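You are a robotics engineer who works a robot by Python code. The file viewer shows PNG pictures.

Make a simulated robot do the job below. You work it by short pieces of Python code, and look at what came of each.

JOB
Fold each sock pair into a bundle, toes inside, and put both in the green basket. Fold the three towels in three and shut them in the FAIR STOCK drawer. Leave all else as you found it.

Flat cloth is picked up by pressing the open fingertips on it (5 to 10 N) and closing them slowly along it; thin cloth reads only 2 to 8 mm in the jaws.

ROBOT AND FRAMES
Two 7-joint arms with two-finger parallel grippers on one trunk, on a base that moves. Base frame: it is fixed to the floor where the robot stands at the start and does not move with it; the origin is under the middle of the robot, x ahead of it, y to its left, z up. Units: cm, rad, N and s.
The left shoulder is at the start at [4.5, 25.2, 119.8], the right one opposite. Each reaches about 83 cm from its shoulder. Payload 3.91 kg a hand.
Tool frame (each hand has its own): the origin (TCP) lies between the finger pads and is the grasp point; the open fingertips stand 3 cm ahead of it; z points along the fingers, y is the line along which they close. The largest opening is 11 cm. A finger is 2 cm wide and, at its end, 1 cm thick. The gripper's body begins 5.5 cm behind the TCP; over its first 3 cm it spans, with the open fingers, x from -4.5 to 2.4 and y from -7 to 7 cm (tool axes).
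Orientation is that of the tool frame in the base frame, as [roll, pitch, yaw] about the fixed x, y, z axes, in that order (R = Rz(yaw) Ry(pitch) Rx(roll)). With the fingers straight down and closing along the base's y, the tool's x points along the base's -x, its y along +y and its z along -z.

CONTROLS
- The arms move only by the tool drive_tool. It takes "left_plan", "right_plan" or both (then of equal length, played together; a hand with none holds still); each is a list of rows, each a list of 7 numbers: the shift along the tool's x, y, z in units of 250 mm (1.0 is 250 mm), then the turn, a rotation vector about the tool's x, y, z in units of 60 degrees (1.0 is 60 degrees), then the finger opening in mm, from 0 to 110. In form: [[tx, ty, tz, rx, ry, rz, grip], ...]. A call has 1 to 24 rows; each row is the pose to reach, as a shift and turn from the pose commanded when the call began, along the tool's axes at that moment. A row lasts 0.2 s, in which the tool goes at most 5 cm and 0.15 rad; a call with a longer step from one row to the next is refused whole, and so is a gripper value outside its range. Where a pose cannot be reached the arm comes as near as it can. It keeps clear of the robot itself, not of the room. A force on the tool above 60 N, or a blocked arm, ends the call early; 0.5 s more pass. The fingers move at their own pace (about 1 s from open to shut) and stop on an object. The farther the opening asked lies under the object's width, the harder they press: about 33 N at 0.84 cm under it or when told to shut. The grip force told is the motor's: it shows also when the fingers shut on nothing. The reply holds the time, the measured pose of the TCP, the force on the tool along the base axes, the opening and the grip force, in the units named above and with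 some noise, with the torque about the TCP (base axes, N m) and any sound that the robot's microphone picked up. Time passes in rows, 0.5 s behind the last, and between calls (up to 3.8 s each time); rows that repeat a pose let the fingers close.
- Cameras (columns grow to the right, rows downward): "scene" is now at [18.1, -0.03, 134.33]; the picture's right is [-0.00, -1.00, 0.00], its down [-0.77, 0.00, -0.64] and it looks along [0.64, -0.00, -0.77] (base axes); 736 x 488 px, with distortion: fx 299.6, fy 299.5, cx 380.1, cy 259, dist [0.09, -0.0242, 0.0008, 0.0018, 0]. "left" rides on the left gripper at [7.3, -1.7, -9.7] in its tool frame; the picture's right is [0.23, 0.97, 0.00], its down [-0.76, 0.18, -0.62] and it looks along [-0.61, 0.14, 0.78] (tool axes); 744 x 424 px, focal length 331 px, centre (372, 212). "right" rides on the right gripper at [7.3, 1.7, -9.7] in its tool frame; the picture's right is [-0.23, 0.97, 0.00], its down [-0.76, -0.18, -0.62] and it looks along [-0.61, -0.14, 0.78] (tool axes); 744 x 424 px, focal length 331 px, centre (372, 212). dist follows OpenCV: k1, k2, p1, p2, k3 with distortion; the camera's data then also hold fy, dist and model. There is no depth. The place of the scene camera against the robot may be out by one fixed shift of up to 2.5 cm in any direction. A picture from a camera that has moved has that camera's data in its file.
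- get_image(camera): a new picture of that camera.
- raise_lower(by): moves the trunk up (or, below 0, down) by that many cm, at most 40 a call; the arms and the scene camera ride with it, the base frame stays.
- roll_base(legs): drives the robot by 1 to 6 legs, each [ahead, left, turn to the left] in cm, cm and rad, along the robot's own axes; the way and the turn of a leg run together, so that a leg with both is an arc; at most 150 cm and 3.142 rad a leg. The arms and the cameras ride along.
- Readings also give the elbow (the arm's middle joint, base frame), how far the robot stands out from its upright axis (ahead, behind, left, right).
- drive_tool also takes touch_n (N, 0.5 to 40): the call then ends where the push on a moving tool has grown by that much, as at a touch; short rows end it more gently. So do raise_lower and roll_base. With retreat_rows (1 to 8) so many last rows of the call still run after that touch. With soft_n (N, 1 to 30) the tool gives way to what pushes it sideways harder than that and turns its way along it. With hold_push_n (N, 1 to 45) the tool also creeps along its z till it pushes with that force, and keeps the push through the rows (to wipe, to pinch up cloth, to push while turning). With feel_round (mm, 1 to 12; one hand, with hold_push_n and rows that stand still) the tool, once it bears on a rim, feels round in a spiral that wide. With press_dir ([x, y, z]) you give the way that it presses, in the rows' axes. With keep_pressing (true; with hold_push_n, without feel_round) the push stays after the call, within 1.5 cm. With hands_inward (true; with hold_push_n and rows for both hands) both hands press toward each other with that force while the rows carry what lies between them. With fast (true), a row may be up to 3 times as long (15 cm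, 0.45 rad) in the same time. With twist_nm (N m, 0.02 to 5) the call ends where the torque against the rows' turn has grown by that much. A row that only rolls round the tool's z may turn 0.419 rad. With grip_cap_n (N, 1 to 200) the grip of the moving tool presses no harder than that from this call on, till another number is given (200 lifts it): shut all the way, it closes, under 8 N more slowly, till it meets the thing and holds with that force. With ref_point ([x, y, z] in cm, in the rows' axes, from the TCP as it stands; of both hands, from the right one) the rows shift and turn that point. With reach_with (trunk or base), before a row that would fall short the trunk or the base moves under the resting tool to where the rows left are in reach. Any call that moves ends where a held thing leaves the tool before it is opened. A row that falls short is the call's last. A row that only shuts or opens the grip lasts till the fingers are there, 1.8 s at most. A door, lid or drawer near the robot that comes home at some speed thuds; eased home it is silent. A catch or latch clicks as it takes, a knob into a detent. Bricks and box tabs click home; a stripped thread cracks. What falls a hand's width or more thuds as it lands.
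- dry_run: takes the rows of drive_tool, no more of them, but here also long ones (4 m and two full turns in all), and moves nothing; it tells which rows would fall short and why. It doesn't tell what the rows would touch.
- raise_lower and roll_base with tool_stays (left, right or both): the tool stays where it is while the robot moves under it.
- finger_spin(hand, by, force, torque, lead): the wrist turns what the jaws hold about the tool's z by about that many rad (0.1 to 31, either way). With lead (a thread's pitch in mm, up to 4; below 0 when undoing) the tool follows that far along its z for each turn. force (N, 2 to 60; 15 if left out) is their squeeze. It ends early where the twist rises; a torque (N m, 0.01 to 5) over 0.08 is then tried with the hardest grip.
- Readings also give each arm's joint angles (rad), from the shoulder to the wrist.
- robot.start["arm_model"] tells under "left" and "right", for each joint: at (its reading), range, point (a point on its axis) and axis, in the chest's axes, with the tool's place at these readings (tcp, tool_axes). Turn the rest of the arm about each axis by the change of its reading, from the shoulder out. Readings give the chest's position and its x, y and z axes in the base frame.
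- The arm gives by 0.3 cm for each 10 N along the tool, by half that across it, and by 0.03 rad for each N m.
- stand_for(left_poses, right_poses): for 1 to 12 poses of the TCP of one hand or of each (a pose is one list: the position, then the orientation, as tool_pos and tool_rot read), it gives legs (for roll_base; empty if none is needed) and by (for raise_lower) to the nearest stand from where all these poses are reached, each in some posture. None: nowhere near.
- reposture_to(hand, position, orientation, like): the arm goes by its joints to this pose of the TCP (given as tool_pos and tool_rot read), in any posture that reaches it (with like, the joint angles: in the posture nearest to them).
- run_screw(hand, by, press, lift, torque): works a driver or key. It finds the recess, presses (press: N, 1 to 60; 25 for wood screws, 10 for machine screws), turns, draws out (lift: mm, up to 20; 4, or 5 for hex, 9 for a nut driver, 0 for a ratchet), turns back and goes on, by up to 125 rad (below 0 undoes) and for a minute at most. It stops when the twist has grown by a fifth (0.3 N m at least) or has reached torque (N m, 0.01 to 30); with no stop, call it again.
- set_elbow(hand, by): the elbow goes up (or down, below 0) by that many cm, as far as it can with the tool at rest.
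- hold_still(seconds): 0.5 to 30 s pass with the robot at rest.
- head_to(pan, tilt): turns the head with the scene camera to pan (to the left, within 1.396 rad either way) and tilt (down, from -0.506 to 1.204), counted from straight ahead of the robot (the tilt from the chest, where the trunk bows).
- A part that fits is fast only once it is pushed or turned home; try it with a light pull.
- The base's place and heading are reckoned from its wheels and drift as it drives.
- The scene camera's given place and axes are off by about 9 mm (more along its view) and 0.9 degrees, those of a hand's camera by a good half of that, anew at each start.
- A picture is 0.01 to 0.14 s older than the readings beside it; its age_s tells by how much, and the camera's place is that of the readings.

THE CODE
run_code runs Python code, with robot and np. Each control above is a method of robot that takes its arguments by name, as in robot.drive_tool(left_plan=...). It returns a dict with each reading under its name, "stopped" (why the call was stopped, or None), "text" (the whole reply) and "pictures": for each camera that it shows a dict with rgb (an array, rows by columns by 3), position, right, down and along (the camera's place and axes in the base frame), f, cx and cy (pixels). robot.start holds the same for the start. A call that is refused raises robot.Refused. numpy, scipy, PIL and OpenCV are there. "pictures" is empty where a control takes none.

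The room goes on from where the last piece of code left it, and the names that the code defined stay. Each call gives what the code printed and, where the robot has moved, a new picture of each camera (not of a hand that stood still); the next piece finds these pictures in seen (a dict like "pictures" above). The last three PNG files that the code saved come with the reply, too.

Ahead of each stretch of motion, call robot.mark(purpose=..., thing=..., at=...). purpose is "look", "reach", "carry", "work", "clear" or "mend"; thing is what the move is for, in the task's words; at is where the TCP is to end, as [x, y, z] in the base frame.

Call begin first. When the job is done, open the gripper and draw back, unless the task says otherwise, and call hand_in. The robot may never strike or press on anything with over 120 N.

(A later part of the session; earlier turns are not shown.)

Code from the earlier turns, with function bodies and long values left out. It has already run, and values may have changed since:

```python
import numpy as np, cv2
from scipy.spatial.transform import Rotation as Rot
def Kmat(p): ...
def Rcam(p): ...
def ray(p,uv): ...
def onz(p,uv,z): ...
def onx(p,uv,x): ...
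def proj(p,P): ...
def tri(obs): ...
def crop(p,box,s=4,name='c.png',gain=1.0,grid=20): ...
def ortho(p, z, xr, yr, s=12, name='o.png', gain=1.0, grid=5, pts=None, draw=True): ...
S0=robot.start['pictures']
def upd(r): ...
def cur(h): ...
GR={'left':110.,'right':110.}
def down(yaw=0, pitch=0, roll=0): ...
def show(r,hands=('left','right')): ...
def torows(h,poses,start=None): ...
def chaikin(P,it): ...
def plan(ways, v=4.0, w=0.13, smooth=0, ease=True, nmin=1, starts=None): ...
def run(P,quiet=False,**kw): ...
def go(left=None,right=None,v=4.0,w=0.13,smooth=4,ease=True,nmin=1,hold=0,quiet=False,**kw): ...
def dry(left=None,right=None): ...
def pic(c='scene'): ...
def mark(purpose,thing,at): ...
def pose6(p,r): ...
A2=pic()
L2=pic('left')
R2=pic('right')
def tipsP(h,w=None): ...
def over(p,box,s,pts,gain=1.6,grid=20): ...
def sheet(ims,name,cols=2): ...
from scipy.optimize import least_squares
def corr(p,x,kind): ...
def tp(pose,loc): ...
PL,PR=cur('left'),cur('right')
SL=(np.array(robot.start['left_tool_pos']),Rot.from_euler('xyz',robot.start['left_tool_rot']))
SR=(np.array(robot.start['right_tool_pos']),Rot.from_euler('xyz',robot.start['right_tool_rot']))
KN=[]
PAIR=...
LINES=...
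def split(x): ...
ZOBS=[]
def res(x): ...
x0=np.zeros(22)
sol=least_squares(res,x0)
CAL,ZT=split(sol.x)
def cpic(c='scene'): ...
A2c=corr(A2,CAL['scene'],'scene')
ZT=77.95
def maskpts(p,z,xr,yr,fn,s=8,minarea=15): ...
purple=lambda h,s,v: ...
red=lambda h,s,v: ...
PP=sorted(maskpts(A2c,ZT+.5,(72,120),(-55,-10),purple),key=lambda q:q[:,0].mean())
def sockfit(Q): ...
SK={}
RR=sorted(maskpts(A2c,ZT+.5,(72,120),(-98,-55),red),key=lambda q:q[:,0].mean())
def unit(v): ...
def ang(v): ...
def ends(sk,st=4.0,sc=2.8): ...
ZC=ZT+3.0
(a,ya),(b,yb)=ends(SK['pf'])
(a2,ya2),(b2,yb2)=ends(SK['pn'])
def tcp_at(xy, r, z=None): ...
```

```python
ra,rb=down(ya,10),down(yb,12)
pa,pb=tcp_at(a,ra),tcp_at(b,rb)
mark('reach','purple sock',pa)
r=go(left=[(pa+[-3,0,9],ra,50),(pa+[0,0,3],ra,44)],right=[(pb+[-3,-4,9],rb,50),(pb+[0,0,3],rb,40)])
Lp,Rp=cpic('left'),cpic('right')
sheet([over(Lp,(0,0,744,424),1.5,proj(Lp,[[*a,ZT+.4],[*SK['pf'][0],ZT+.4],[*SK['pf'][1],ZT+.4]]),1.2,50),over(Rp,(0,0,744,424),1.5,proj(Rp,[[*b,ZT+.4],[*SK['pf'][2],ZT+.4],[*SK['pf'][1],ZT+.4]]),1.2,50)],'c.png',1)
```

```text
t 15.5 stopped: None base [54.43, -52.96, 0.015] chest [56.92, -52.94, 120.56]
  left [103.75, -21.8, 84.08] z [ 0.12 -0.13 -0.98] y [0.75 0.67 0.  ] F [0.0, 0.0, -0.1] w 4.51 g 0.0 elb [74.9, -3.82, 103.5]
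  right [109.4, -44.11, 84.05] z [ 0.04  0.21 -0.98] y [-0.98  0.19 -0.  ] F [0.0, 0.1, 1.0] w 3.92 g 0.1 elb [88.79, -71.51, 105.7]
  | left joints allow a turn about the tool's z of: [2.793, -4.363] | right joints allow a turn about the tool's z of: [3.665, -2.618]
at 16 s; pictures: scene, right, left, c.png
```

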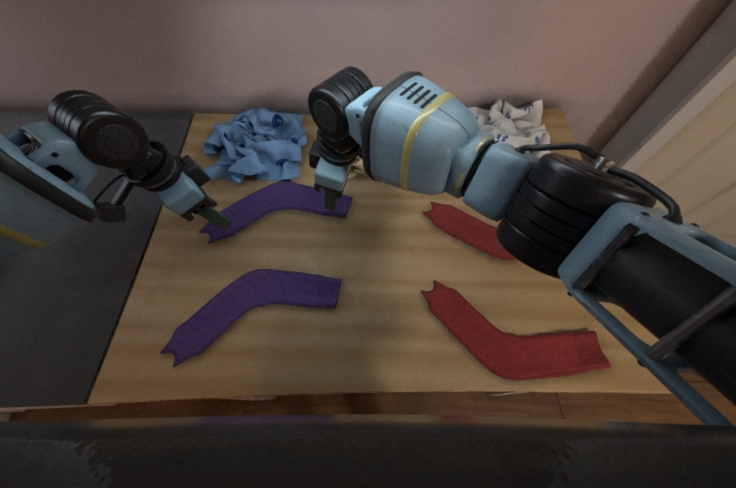

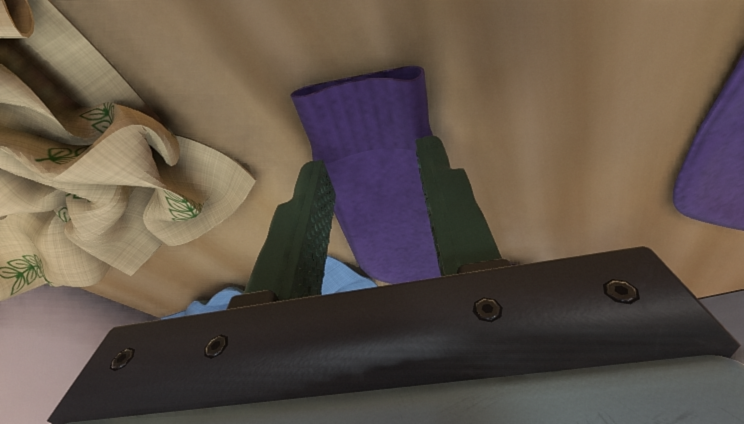

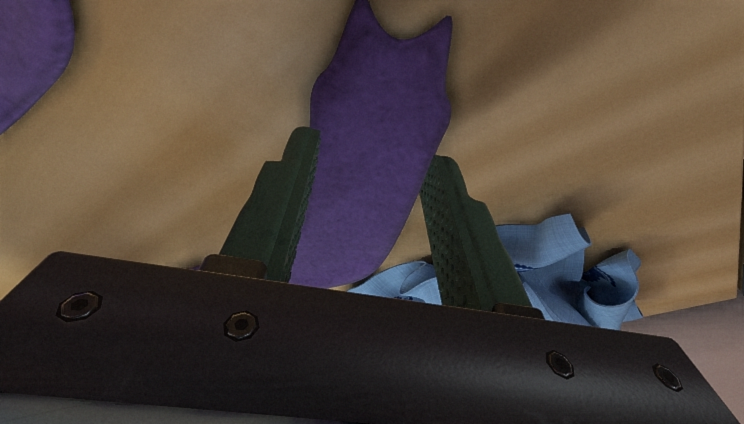

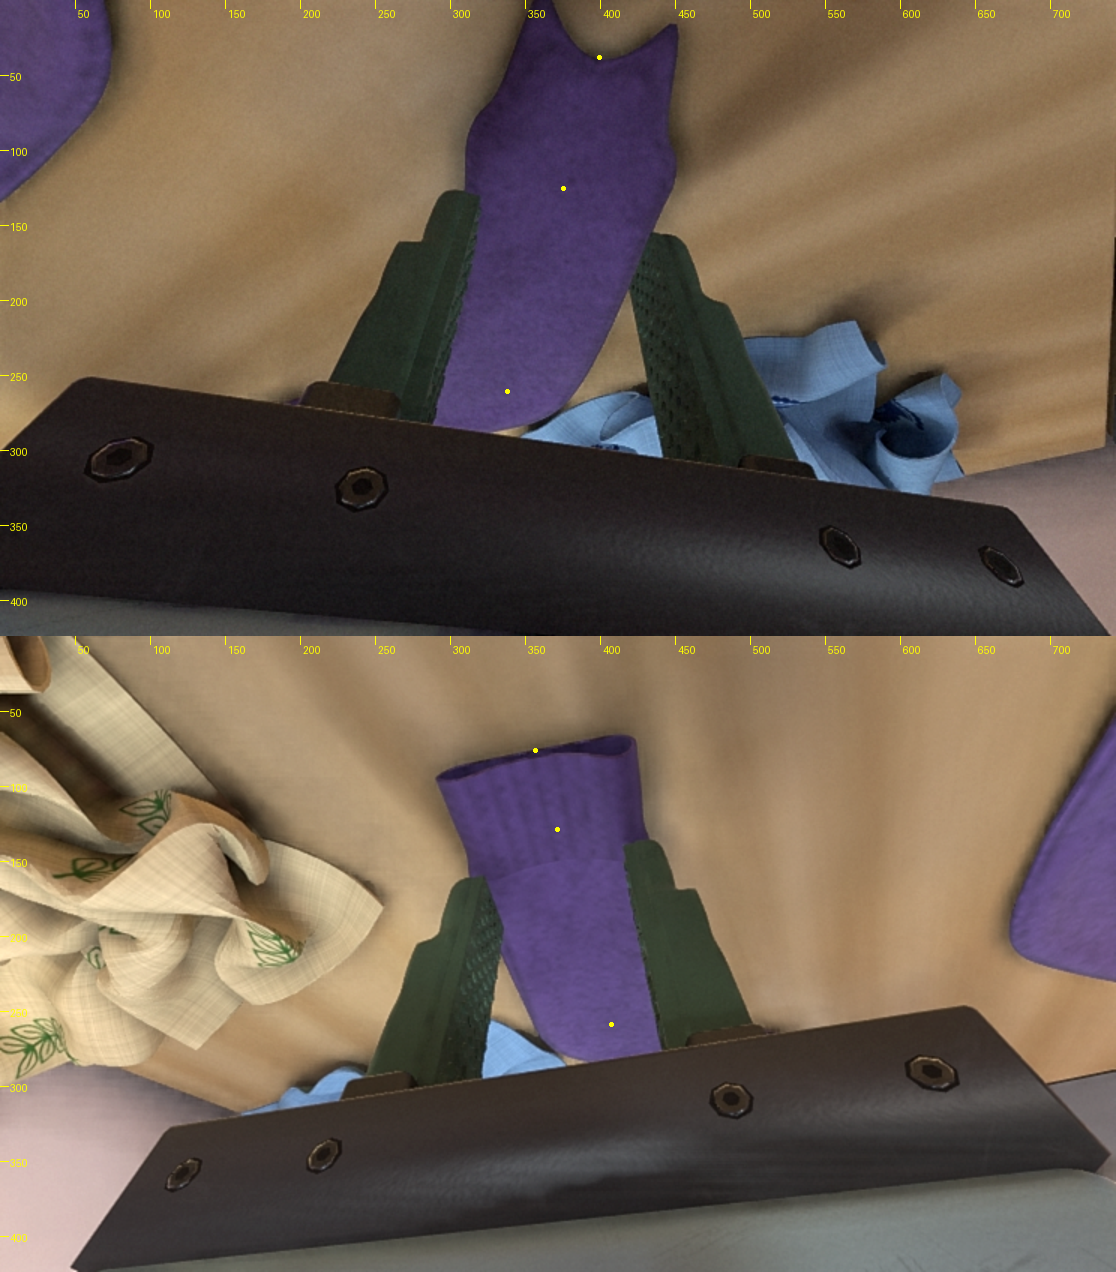

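```python
def pinch(hands,push=7,wait=5,step=7,**kw):
    n=max(int(np.ceil((GR[h]-14)/step)) for h in hands); P={}
    for h in hands:
        p,r=cur(h); g0=GR[h]
        P[h]=[(p,r,g0)]*wait+[(p,r,float(g)) for g in np.linspace(g0,14,n+1)[1:]]+[(p,r,0.)]*2
    return run(P,hold_push_n=push,**kw)
r=go(left=[(pa+[0,0,.9],ra,50)],right=[(pb+[0,0,.9],rb,45)],v=1.5,quiet=True)
r=pinch(['left','right'])
print('tip z',[ (cur(h)[0]+cur(h)[1].apply([1,0,3]))[2] for h in('left','right')])
```

```text
t 25.0 stopped: None base [54.43, -52.96, 0.015] chest [56.84, -53.01, 120.58]
  left [103.9, -22.05, 81.08] z [ 0.12 -0.13 -0.98] y [0.75 0.66 0.01] F [0.3, 0.5, 7.1] w 0.42 g 6.4 elb [74.8, -4.6, 102.31]
  right [109.48, -43.95, 81.6] z [ 0.04  0.2  -0.98] y [-0.98  0.2  -0.  ] F [1.2, -1.1, 7.1] w 0.42 g 6.9 elb [88.1, -70.19, 105.11]
  | left joints allow a turn about the tool's z of: [2.793, -4.363] | right joints allow a turn about the tool's z of: [3.665, -2.443]
tip z [np.float64(77.9504032829789), np.float64(78.45962033228756)]
at 25 s; pictures: scene, right, left
```

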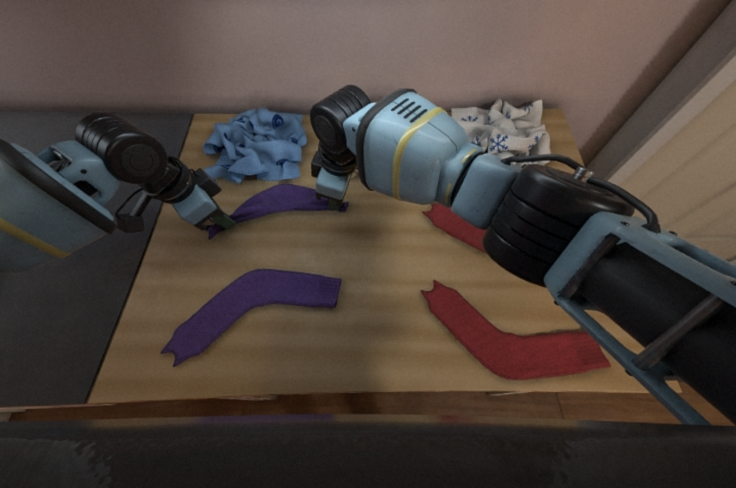

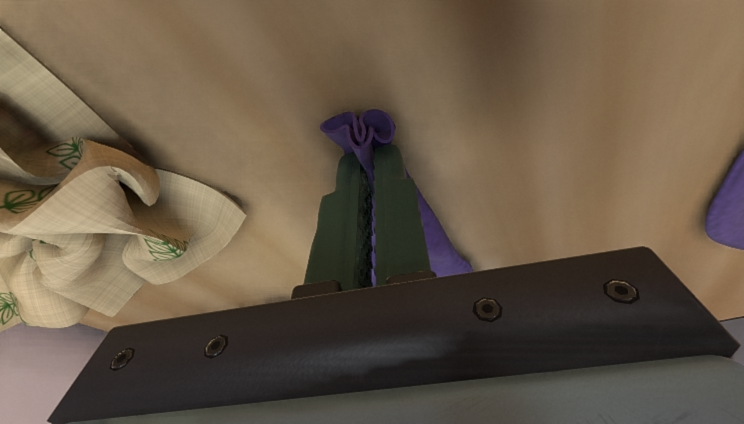

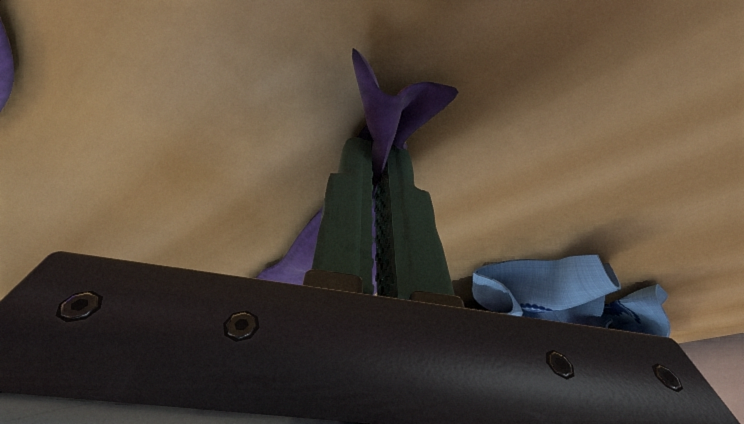

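```python
ra2,rb2=down(ya2,10),down(yb2,12)
pa2,pb2=tcp_at(a2,ra2),tcp_at(b2,rb2)
mark('carry','purple sock',pa2)
r=go(left=[(pa+[-1,0,9],ra),(pa2+[2.5,0,9],ra2)],right=[(pb+[-1,0,9.4],rb),(pb2+[2.5,0,9.4],rb2)],v=2.5)
S=cpic(); crop(S,(60,170,420,410),4,'c.png',1.5)
```

```text
t 27.8 stopped: None base [54.43, -52.96, 0.015] chest [56.93, -52.98, 120.56]
  left [83.99, -22.35, 89.93] z [ 0.12 -0.11 -0.99] y [ 0.64  0.77 -0.01] F [-0.1, 0.0, 0.0] w 0.42 g 5.8 elb [63.3, 4.41, 112.01]
  right [92.51, -43.71, 90.21] z [ 0.02  0.21 -0.98] y [-1.    0.08 -0.  ] F [-0.3, 0.1, 0.4] w 0.42 g 6.9 elb [87.88, -77.7, 102.69]
  | left joints allow a turn about the tool's z of: [3.316, -3.142] | right joints allow a turn about the tool's z of: [3.316, -3.142]
at 28 s; pictures: scene, right, left, c.png
```

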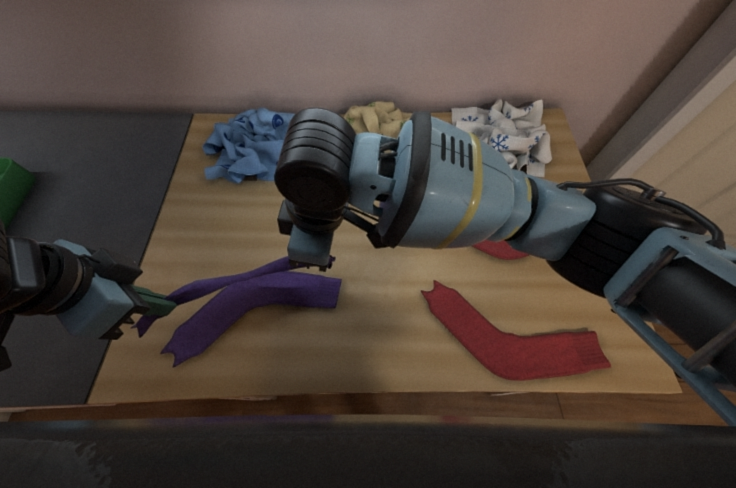

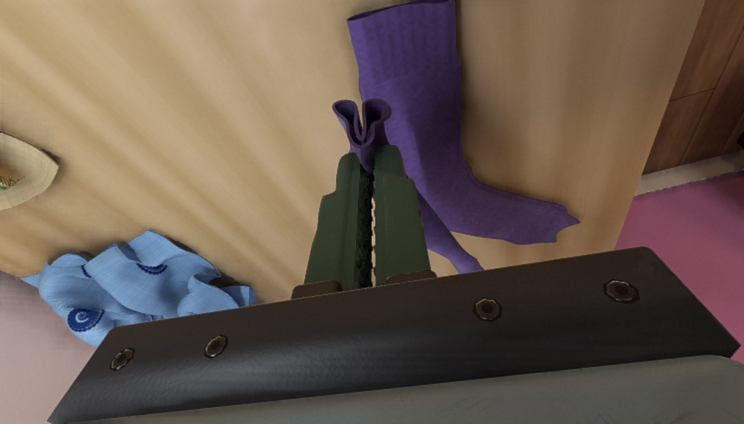

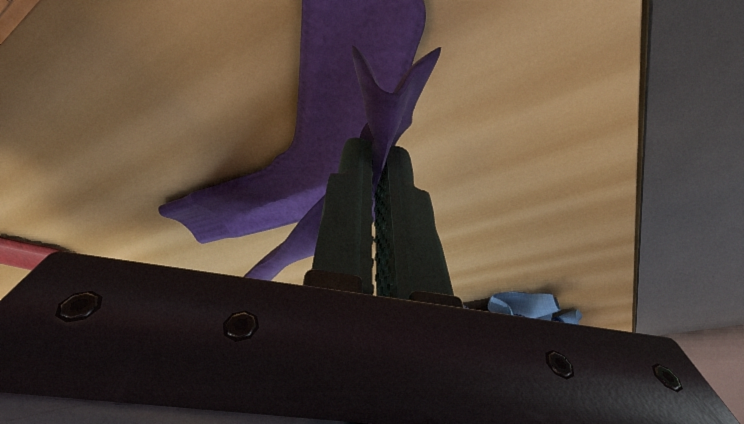

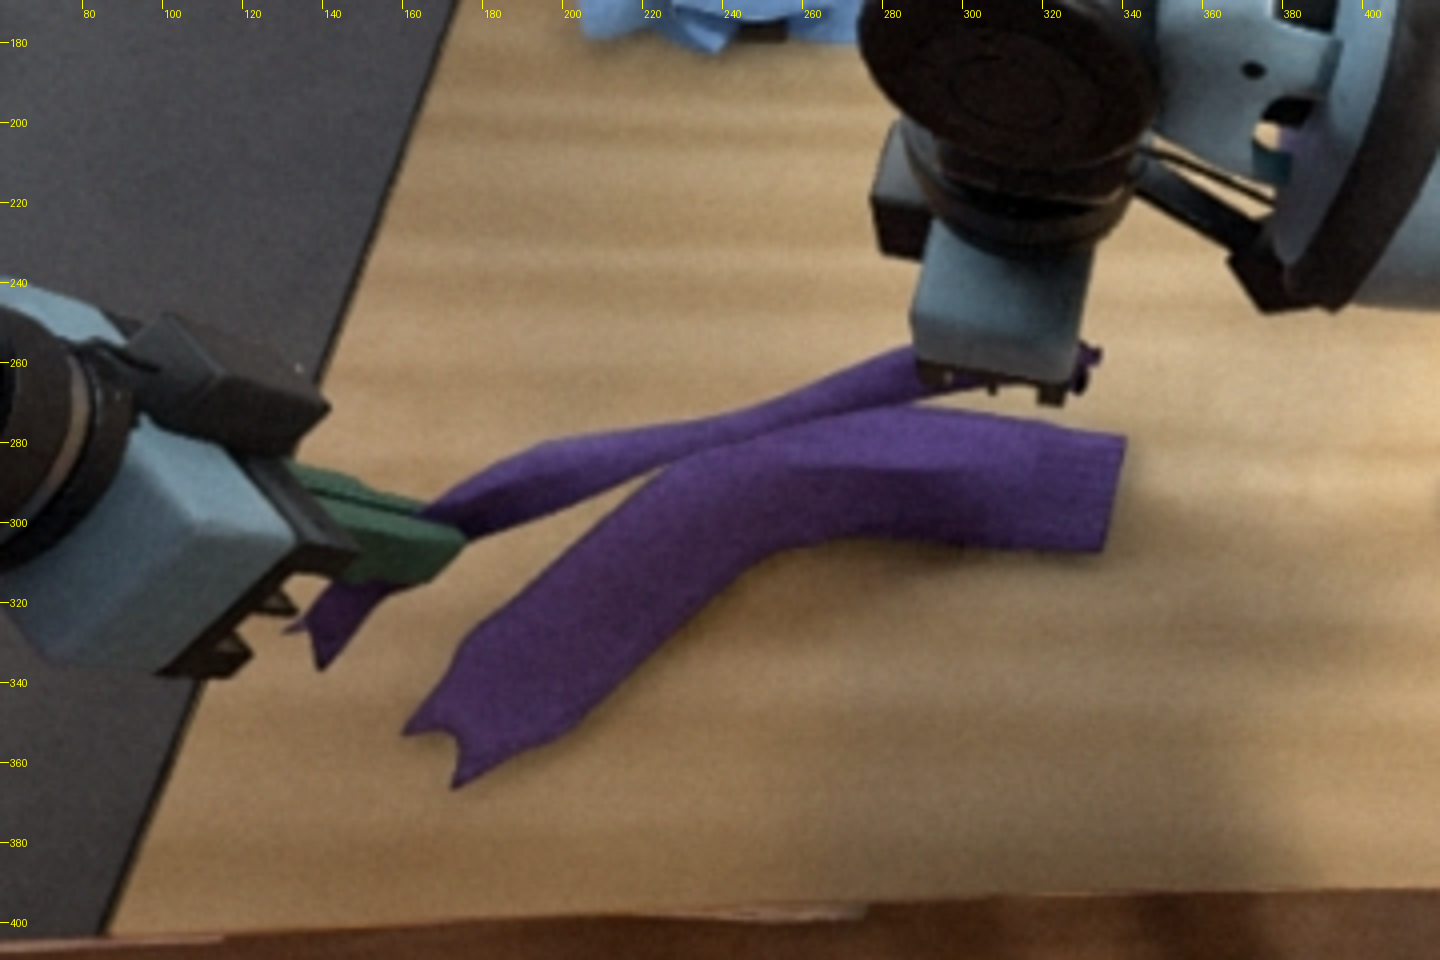

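```python
n=np.array([0.93,0.37,0]); Z=np.array([0,0,1.])
def layway(p,r,dz): return [(p+n*8.0+Z*(9.8+dz),r),(p+n*8.6+Z*(7.8+dz),r),(p+n*0.8+Z*(1.6+dz),r),(p+Z*(1.0+dz),r)]
r=go(left=layway(pa2,ra2,0),right=layway(pb2,rb2,0.4),v=1.6,smooth=1.5)
S=cpic(); ortho(S,ZT+.8,(70,110),(-60,-5),20,'c.png',1.5)
```

```text
t 31.7 stopped: None base [54.43, -52.96, 0.015] chest [56.98, -52.96, 120.44]
  left [81.43, -22.18, 82.02] z [ 0.14 -0.11 -0.98] y [0.64 0.77 0.  ] F [0.2, 0.0, -0.1] w 0.42 g 5.0 elb [61.9, 4.01, 109.99]
  right [90.1, -43.54, 82.45] z [ 0.01  0.2  -0.98] y [-1.    0.07 -0.  ] F [0.3, 0.1, 0.3] w 0.42 g 6.1 elb [85.7, -77.91, 99.23]
  | left joints allow a turn about the tool's z of: [3.491, -3.84] | right joints allow a turn about the tool's z of: [3.142, -3.316]
at 32 s; pictures: scene, right, left, c.png
```

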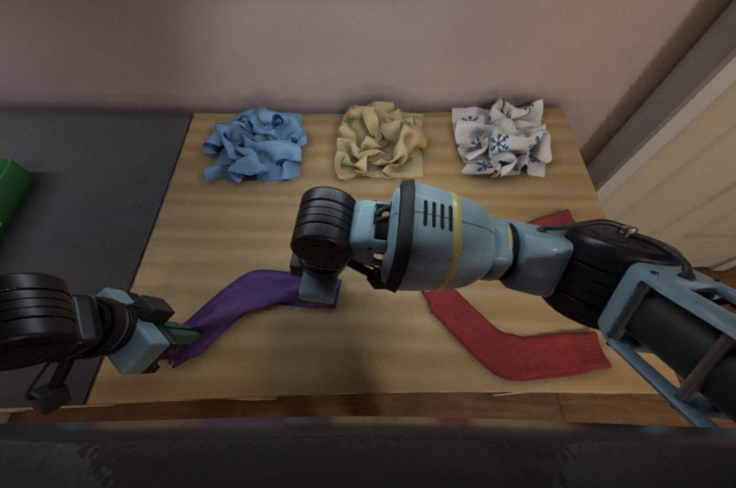

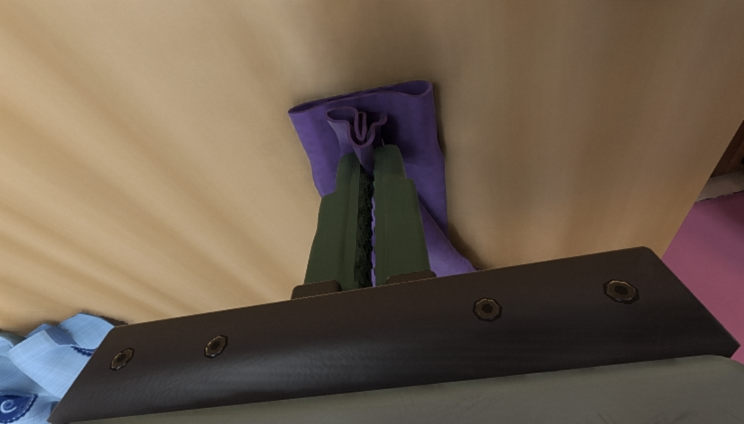

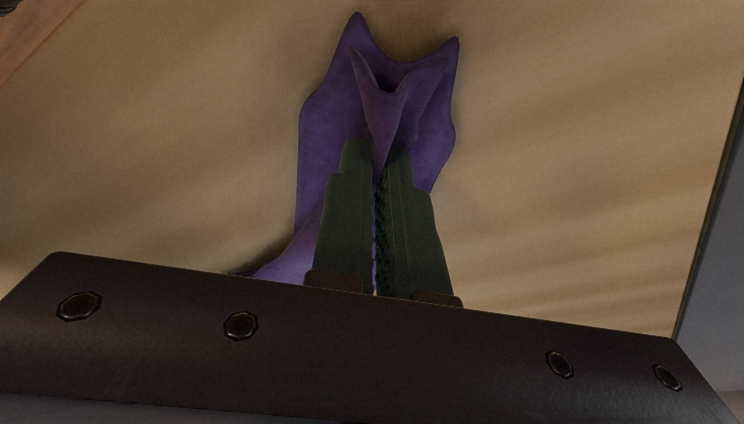

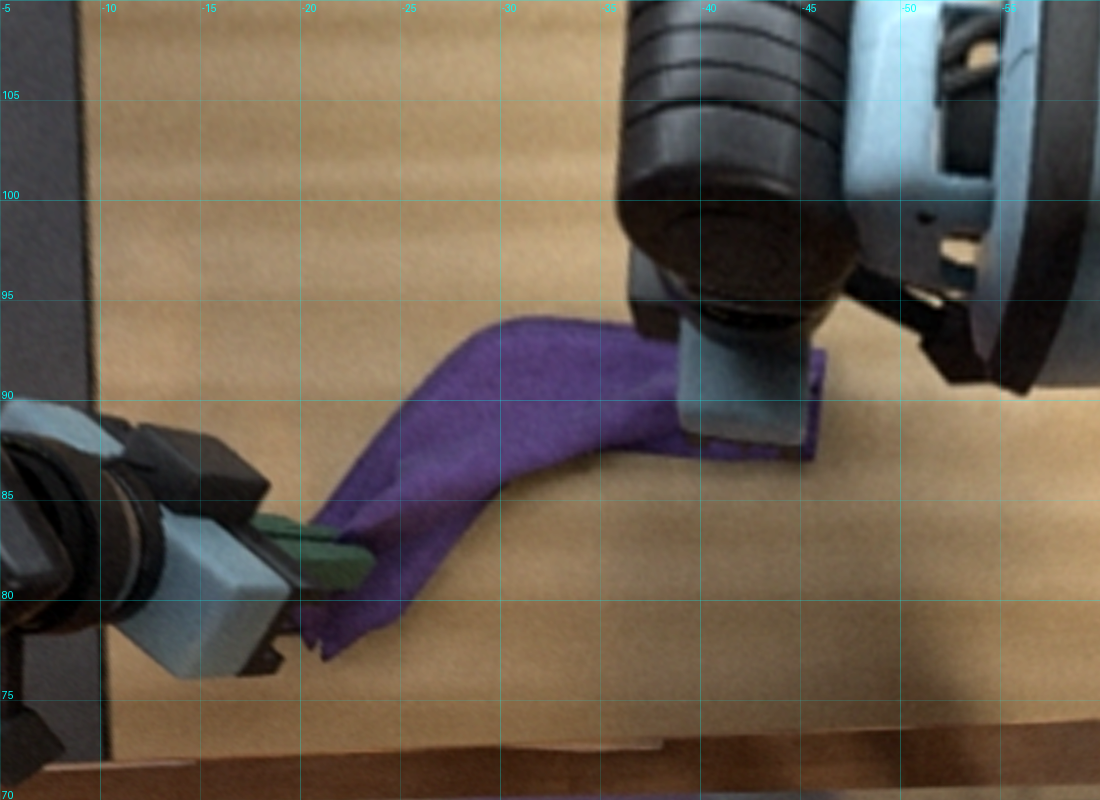

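```python
def foldpath(G0,F,dir0,dir1,R1,p0,p1,zend,n=10,hmax=None,z0=None):
    # gripped point G0 (xy) swings over fold point F; returns [(tcp,rot)]; grip point = 0.9 cm inside the fingertips
    Ra=np.linalg.norm(G0-F); out=[]; z0=ZT if z0 is None else z0
    rs=down(dir0,p0); gz0=(tcp_at(G0,rs,z0)+2.1*rs.as_matrix()[:,2])
    d1=np.array([np.cos(np.radians(dir1)),np.sin(np.radians(dir1))]); G1=np.r_[F+d1*R1,zend]
    hmax=hmax or 0.85*min(Ra,R1+1)
    for t in np.linspace(0,1,n+1)[1:]:
        u=(1-np.cos(np.pi*t))/2
        g=gz0*(1-u)+G1*u; g[2]+=(hmax-(G1[2]-ZT)*0.5)*np.sin(np.pi*t)
        tt=min(1,t*1.15)
        r=down(dir0+(dir1-dir0)*t,p0+(p1-p0)*tt)
        out.append((g-2.1*r.as_matrix()[:,2],r))
    return out
T,H,C=SK['pn']; dT=unit(H-T); dC=unit(H-C)
F1=H-dT*7; F2=H-dC*4; G0=T+dT*2.6
print(F1,F2,ang(F2-F1))
for p1 in(-40,-50,-60):
    fp=foldpath(G0,F1,ang(dT),-57,5.4,42,p1,ZT+2.6)
    r=dry(left=[(tcp_at(G0,down(ang(dT),42)),down(ang(dT),42))]+fp,right=[([92,-66,92],down(80,35))]*11)
```

```text
[ 85.66 -25.79] [ 90.76 -34.24] -58.914180884900745
every row is in reach
every row is in reach
every row is in reach
at 32 s; pictures: scene
```

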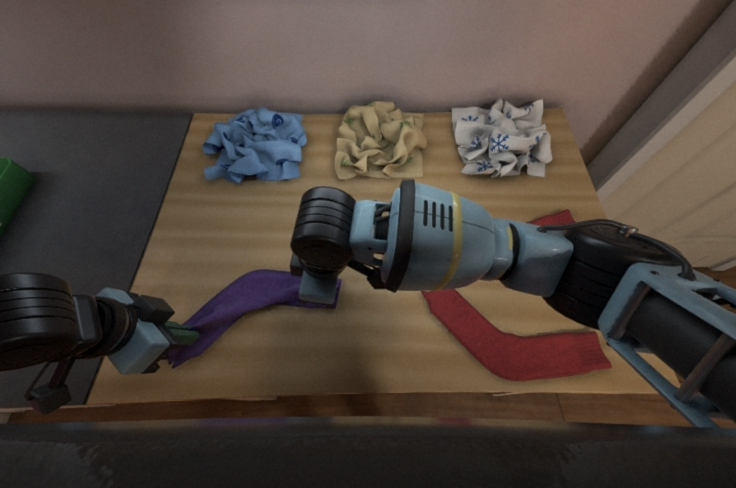

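```python
mark('clear','purple sock',[92,-66,92])
r=go(left=[(None,None,45)],right=[(None,None,45)],nmin=3,quiet=True)
rg=down(ang(dT),42); pg=tcp_at(G0,rg)
mark('reach','purple sock pair toes',pg)
pl,_=cur('left'); pr,_=cur('right')
r=go(left=[(pl+Z*3.5,None,70),(pg+Z*2.8,rg,84)],right=[(pr+[0,-1,4.5],None,60),([92,-66,92],down(80,35),80)],v=3.5,smooth=2)
S=cpic(); ortho(S,ZT+.8,(70,110),(-60,-5),20,'c.png',1.5)
Lp=cpic('left'); over(Lp,(0,0,744,424),1.5,proj(Lp,[[*G0,ZT+.6],[*T,ZT+.6],[*F1,ZT+.6]]),1.2,50).save('c2.png')
```

```text
t 35.3 stopped: None base [54.43, -52.96, 0.015] chest [56.96, -52.98, 120.5]
  left [79.21, -20.42, 83.63] z [ 0.51 -0.43 -0.74] y [ 0.64  0.77 -0.  ] F [0.3, -0.3, -0.2] w 8.43 g 0.0 elb [58.6, 5.71, 120.41]
  right [92.04, -66.04, 91.98] z [ 0.09  0.57 -0.82] y [-0.99  0.17  0.01] F [-0.5, -0.4, 0.5] w 7.81 g 0.0 elb [75.2, -103.59, 105.19]
  | left joints allow a turn about the tool's z of: [5.411, -1.745] | right joints allow a turn about the tool's z of: [3.665, -2.793]
at 35 s; pictures: scene, right, left, c.png, c2.png
```

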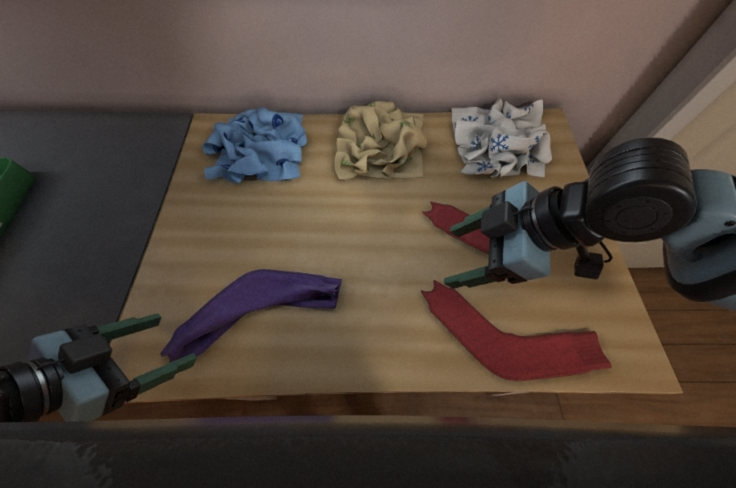

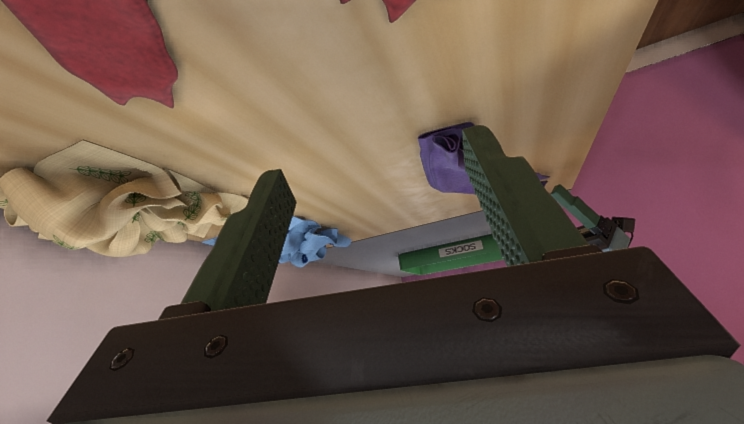

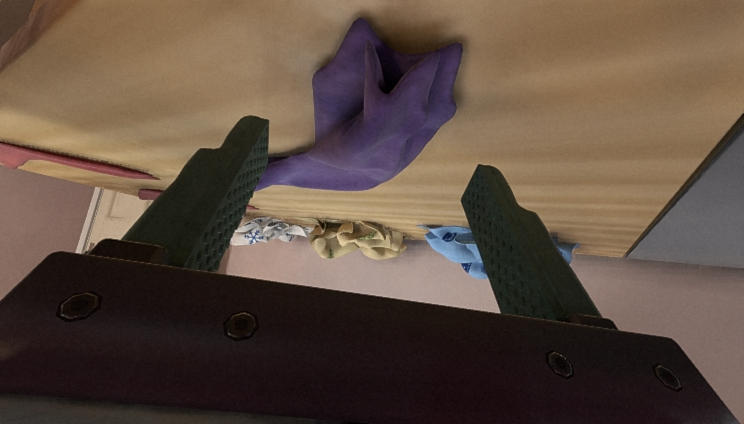

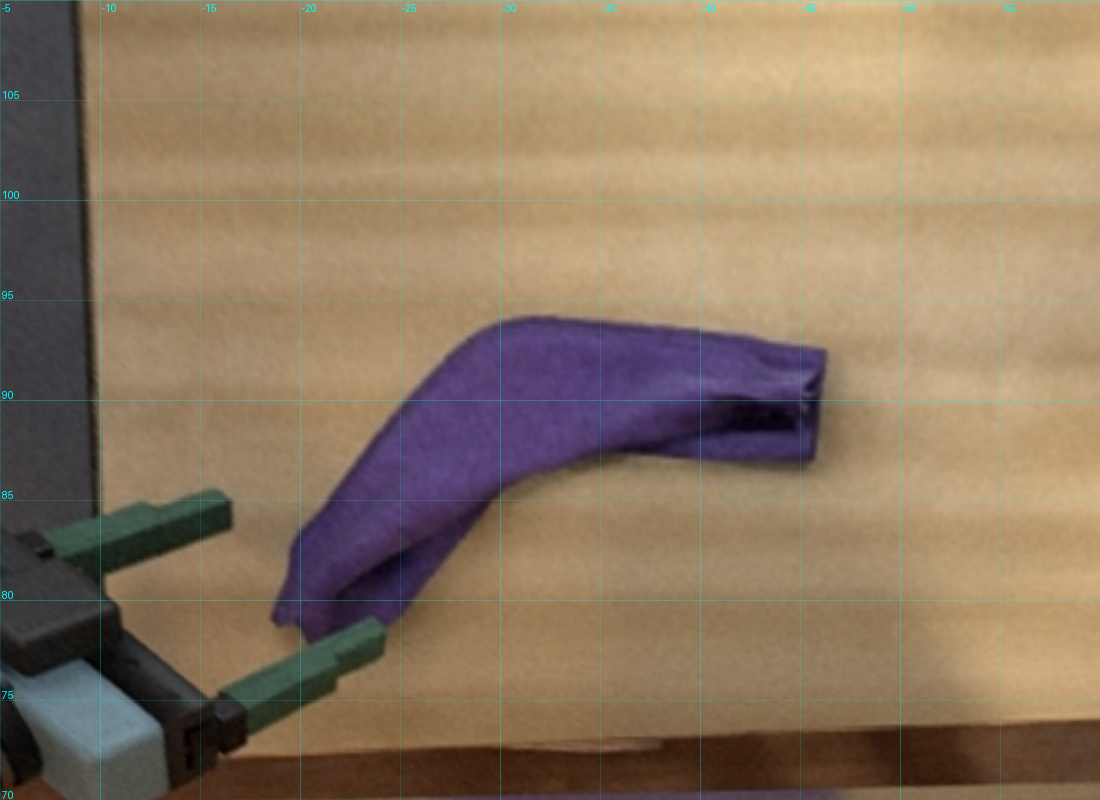

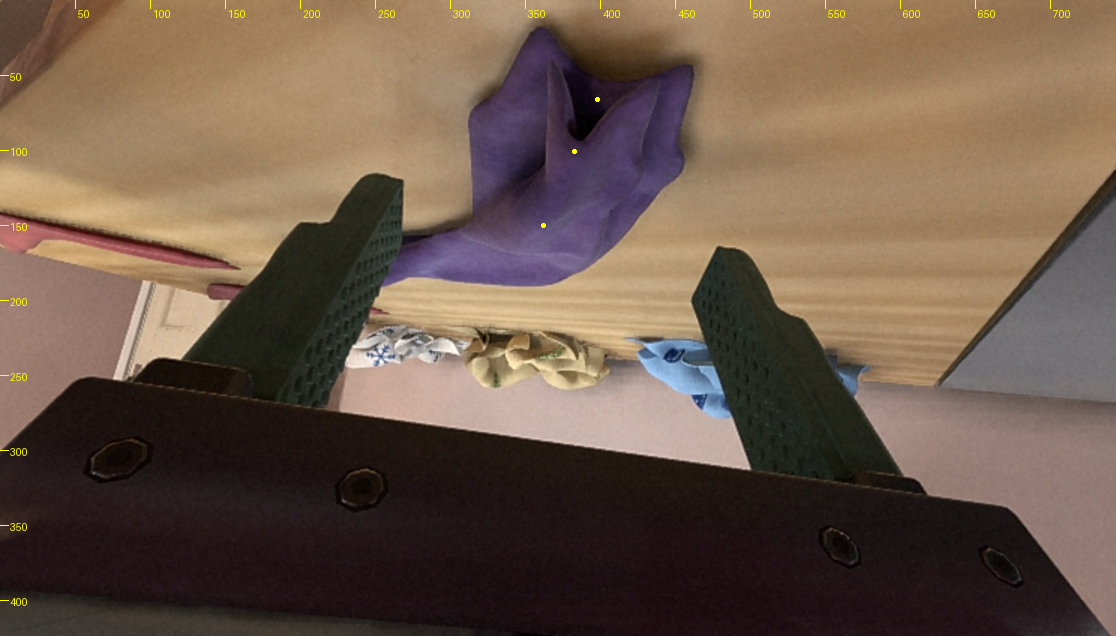

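```python
def vdir(h): return [float(x) for x in cur(h)[1].inv().apply([0,0,-1.])]
G0=T+dT*3.5
rg=down(ang(dT),45); pg=tcp_at(G0,rg)
r=go(left=[(pg+Z*0.5,rg,80)],v=1.6,quiet=True)
r=pinch(['left'],push=4,wait=3,step=11,press_dir=vdir('left'))
print('tip z',(cur('left')[0]+cur('left')[1].apply([1,0,3]))[2])
```

```text
t 45.6 stopped: None base [54.43, -52.96, 0.015] chest [56.92, -53.0, 120.5]
  left [79.76, -21.03, 80.63] z [ 0.54 -0.45 -0.71] y [ 0.64  0.77 -0.  ] F [-1.9, 0.4, 3.9] w 0.7 g 13.9 elb [59.0, 5.5, 116.9]
  | left joints allow a turn about the tool's z of: [4.538, -1.396]
tip z 77.80242720171904
at 46 s; pictures: scene, left
```

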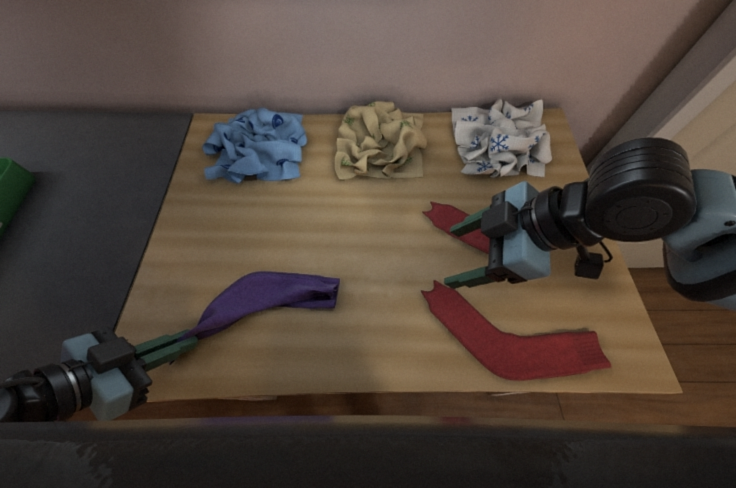

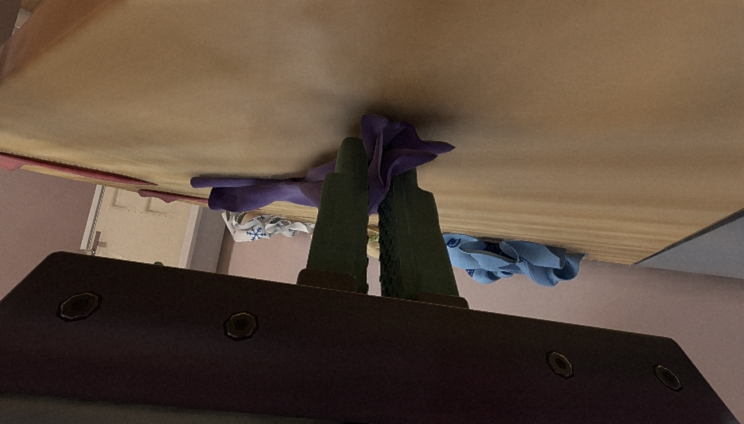

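```python
ZT=77.85
fp=foldpath(G0,F1,ang(dT),-57,4.6,45,-60,ZT+3.0,n=12,hmax=6.0)
mark('work','purple sock pair',fp[-1][0])
r=go(left=fp[:8],v=2.5,smooth=0)
S=cpic(); crop(S,(100,200,400,400),4,'c.png',1.6); Rp=cpic('right'); crop(Rp,(380,60,660,280),5,'c2.png',1.4)
```

```text
t 48.6 stopped: None base [54.43, -52.96, 0.015] chest [56.87, -52.94, 120.62]
  left [87.2, -28.57, 85.95] z [-0.37  0.45 -0.81] y [0.78 0.63 0.  ] F [-0.2, 0.3, 0.1] w 0.67 g 13.4 elb [82.79, -9.1, 106.89]
  | left joints allow a turn about the tool's z of: [3.316, -2.443]
at 49 s; pictures: scene, left, c.png, c2.png
```

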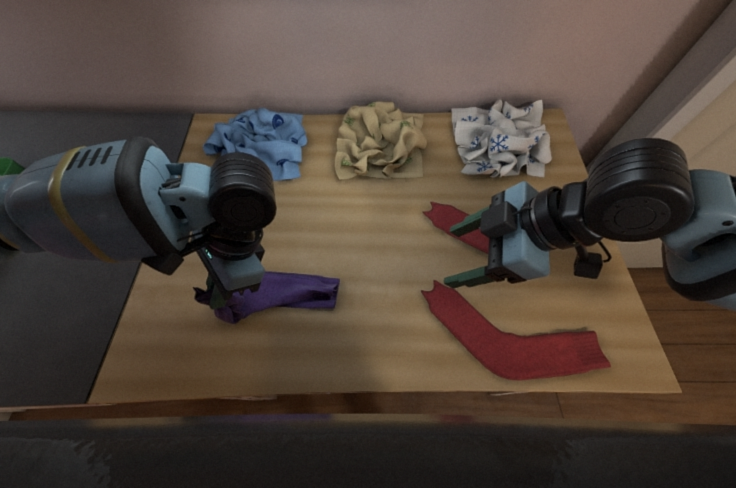

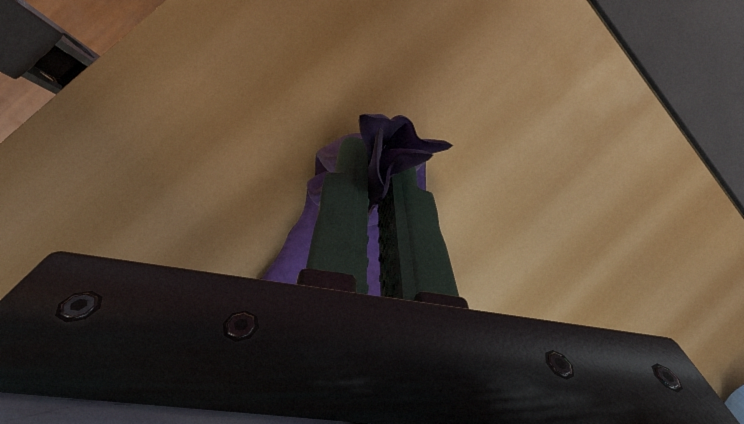

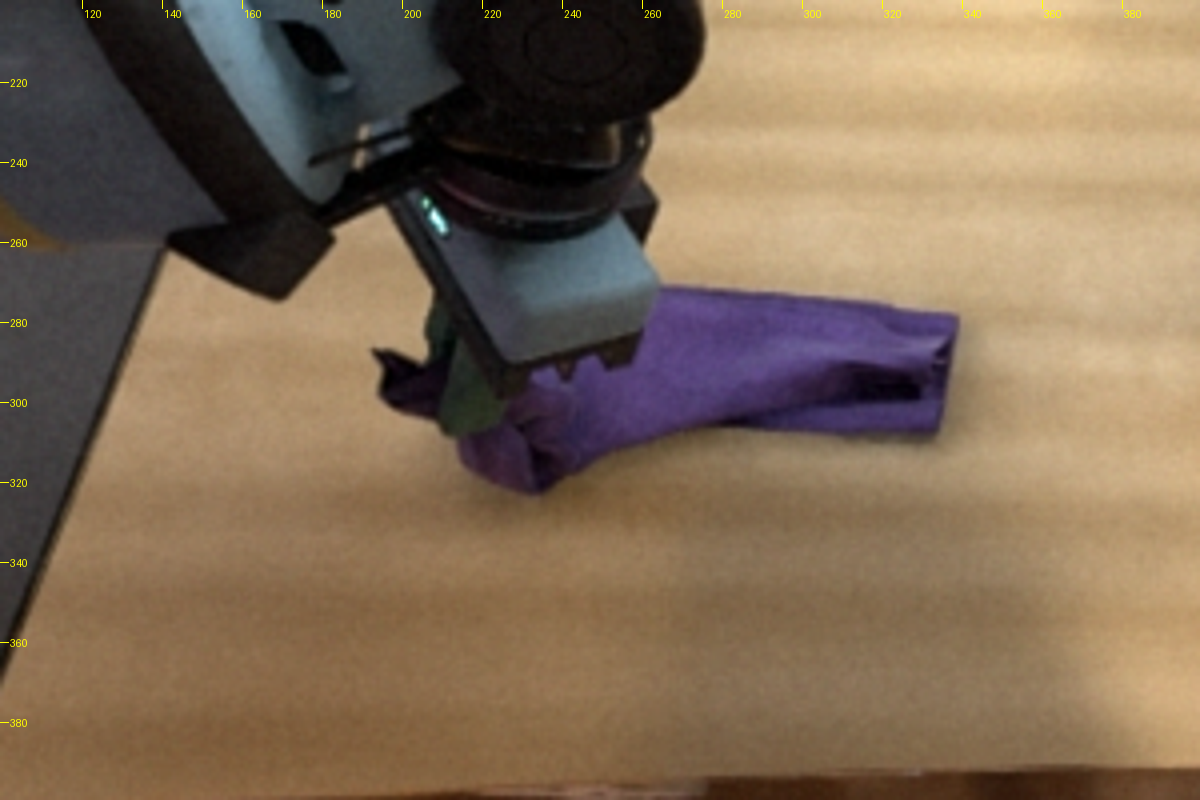

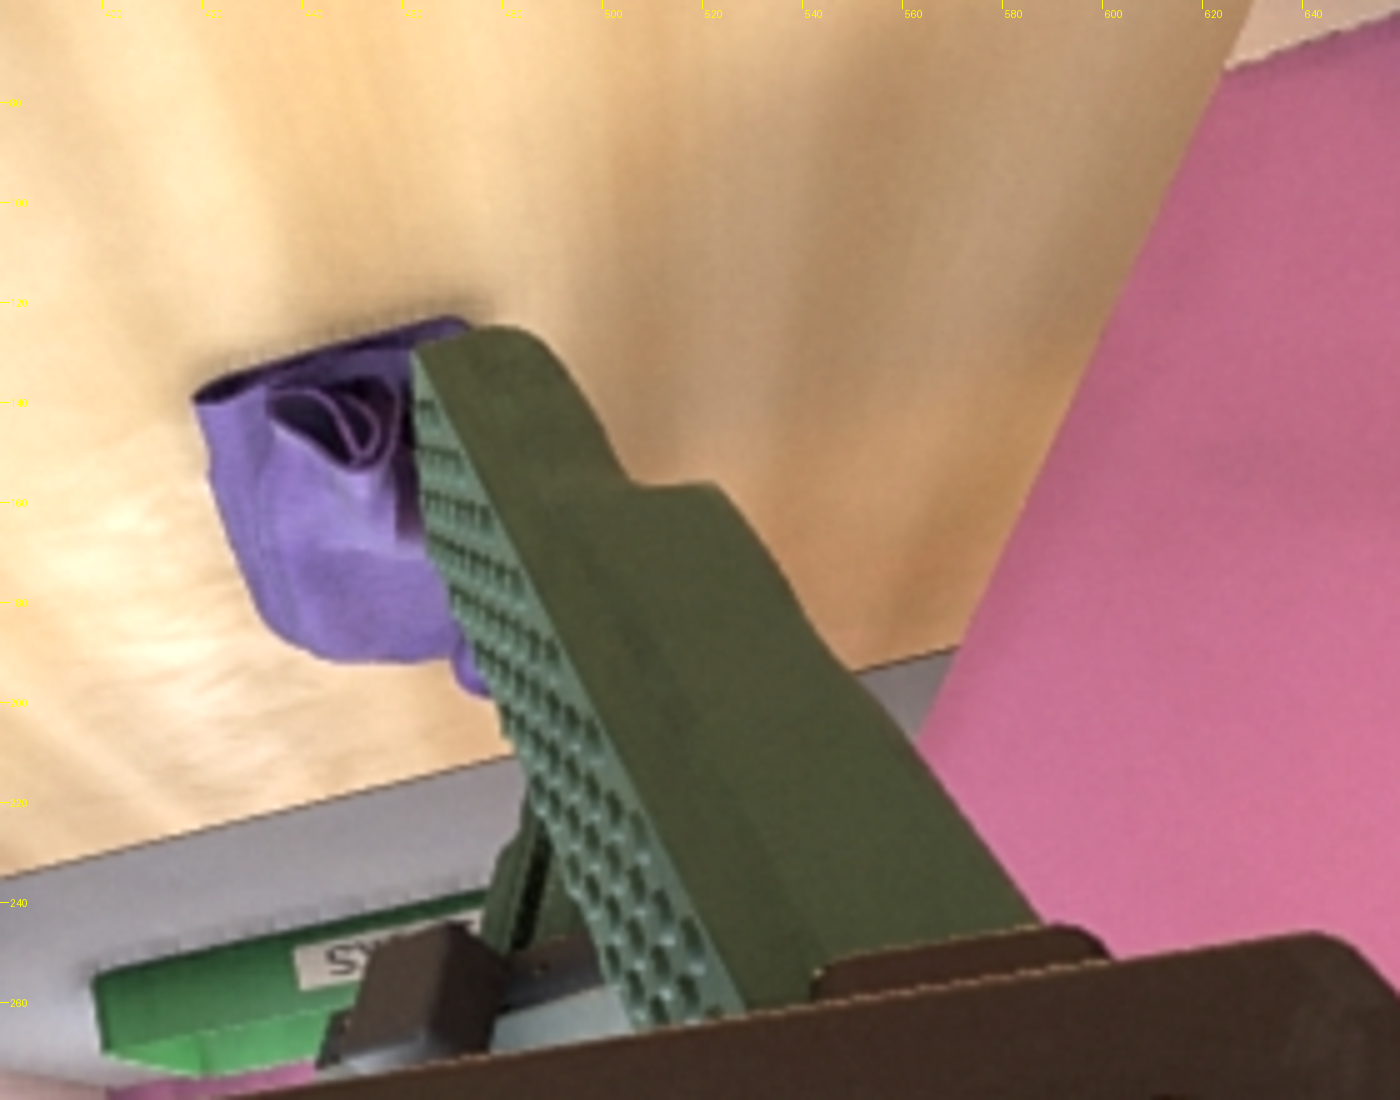

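```python
fp=foldpath(G0,F1,ang(dT),-58,5.6,45,-64,ZT+2.9,n=12,hmax=6.0)
r=go(left=fp[8:],v=2.0,smooth=0)
S=cpic(); crop(S,(100,200,400,400),4,'c.png',1.6)
```

```text
t 50.3 stopped: None base [54.43, -52.96, 0.015] chest [56.96, -52.97, 120.48]
  left [89.55, -32.2, 81.68] z [-0.47  0.77 -0.44] y [0.85 0.52 0.  ] F [0.2, 0.5, 1.6] w 0.67 g 13.3 elb [89.98, -24.39, 109.5]
  | left joints allow a turn about the tool's z of: [3.142, -2.793]
at 50 s; pictures: scene, left, c.png
```

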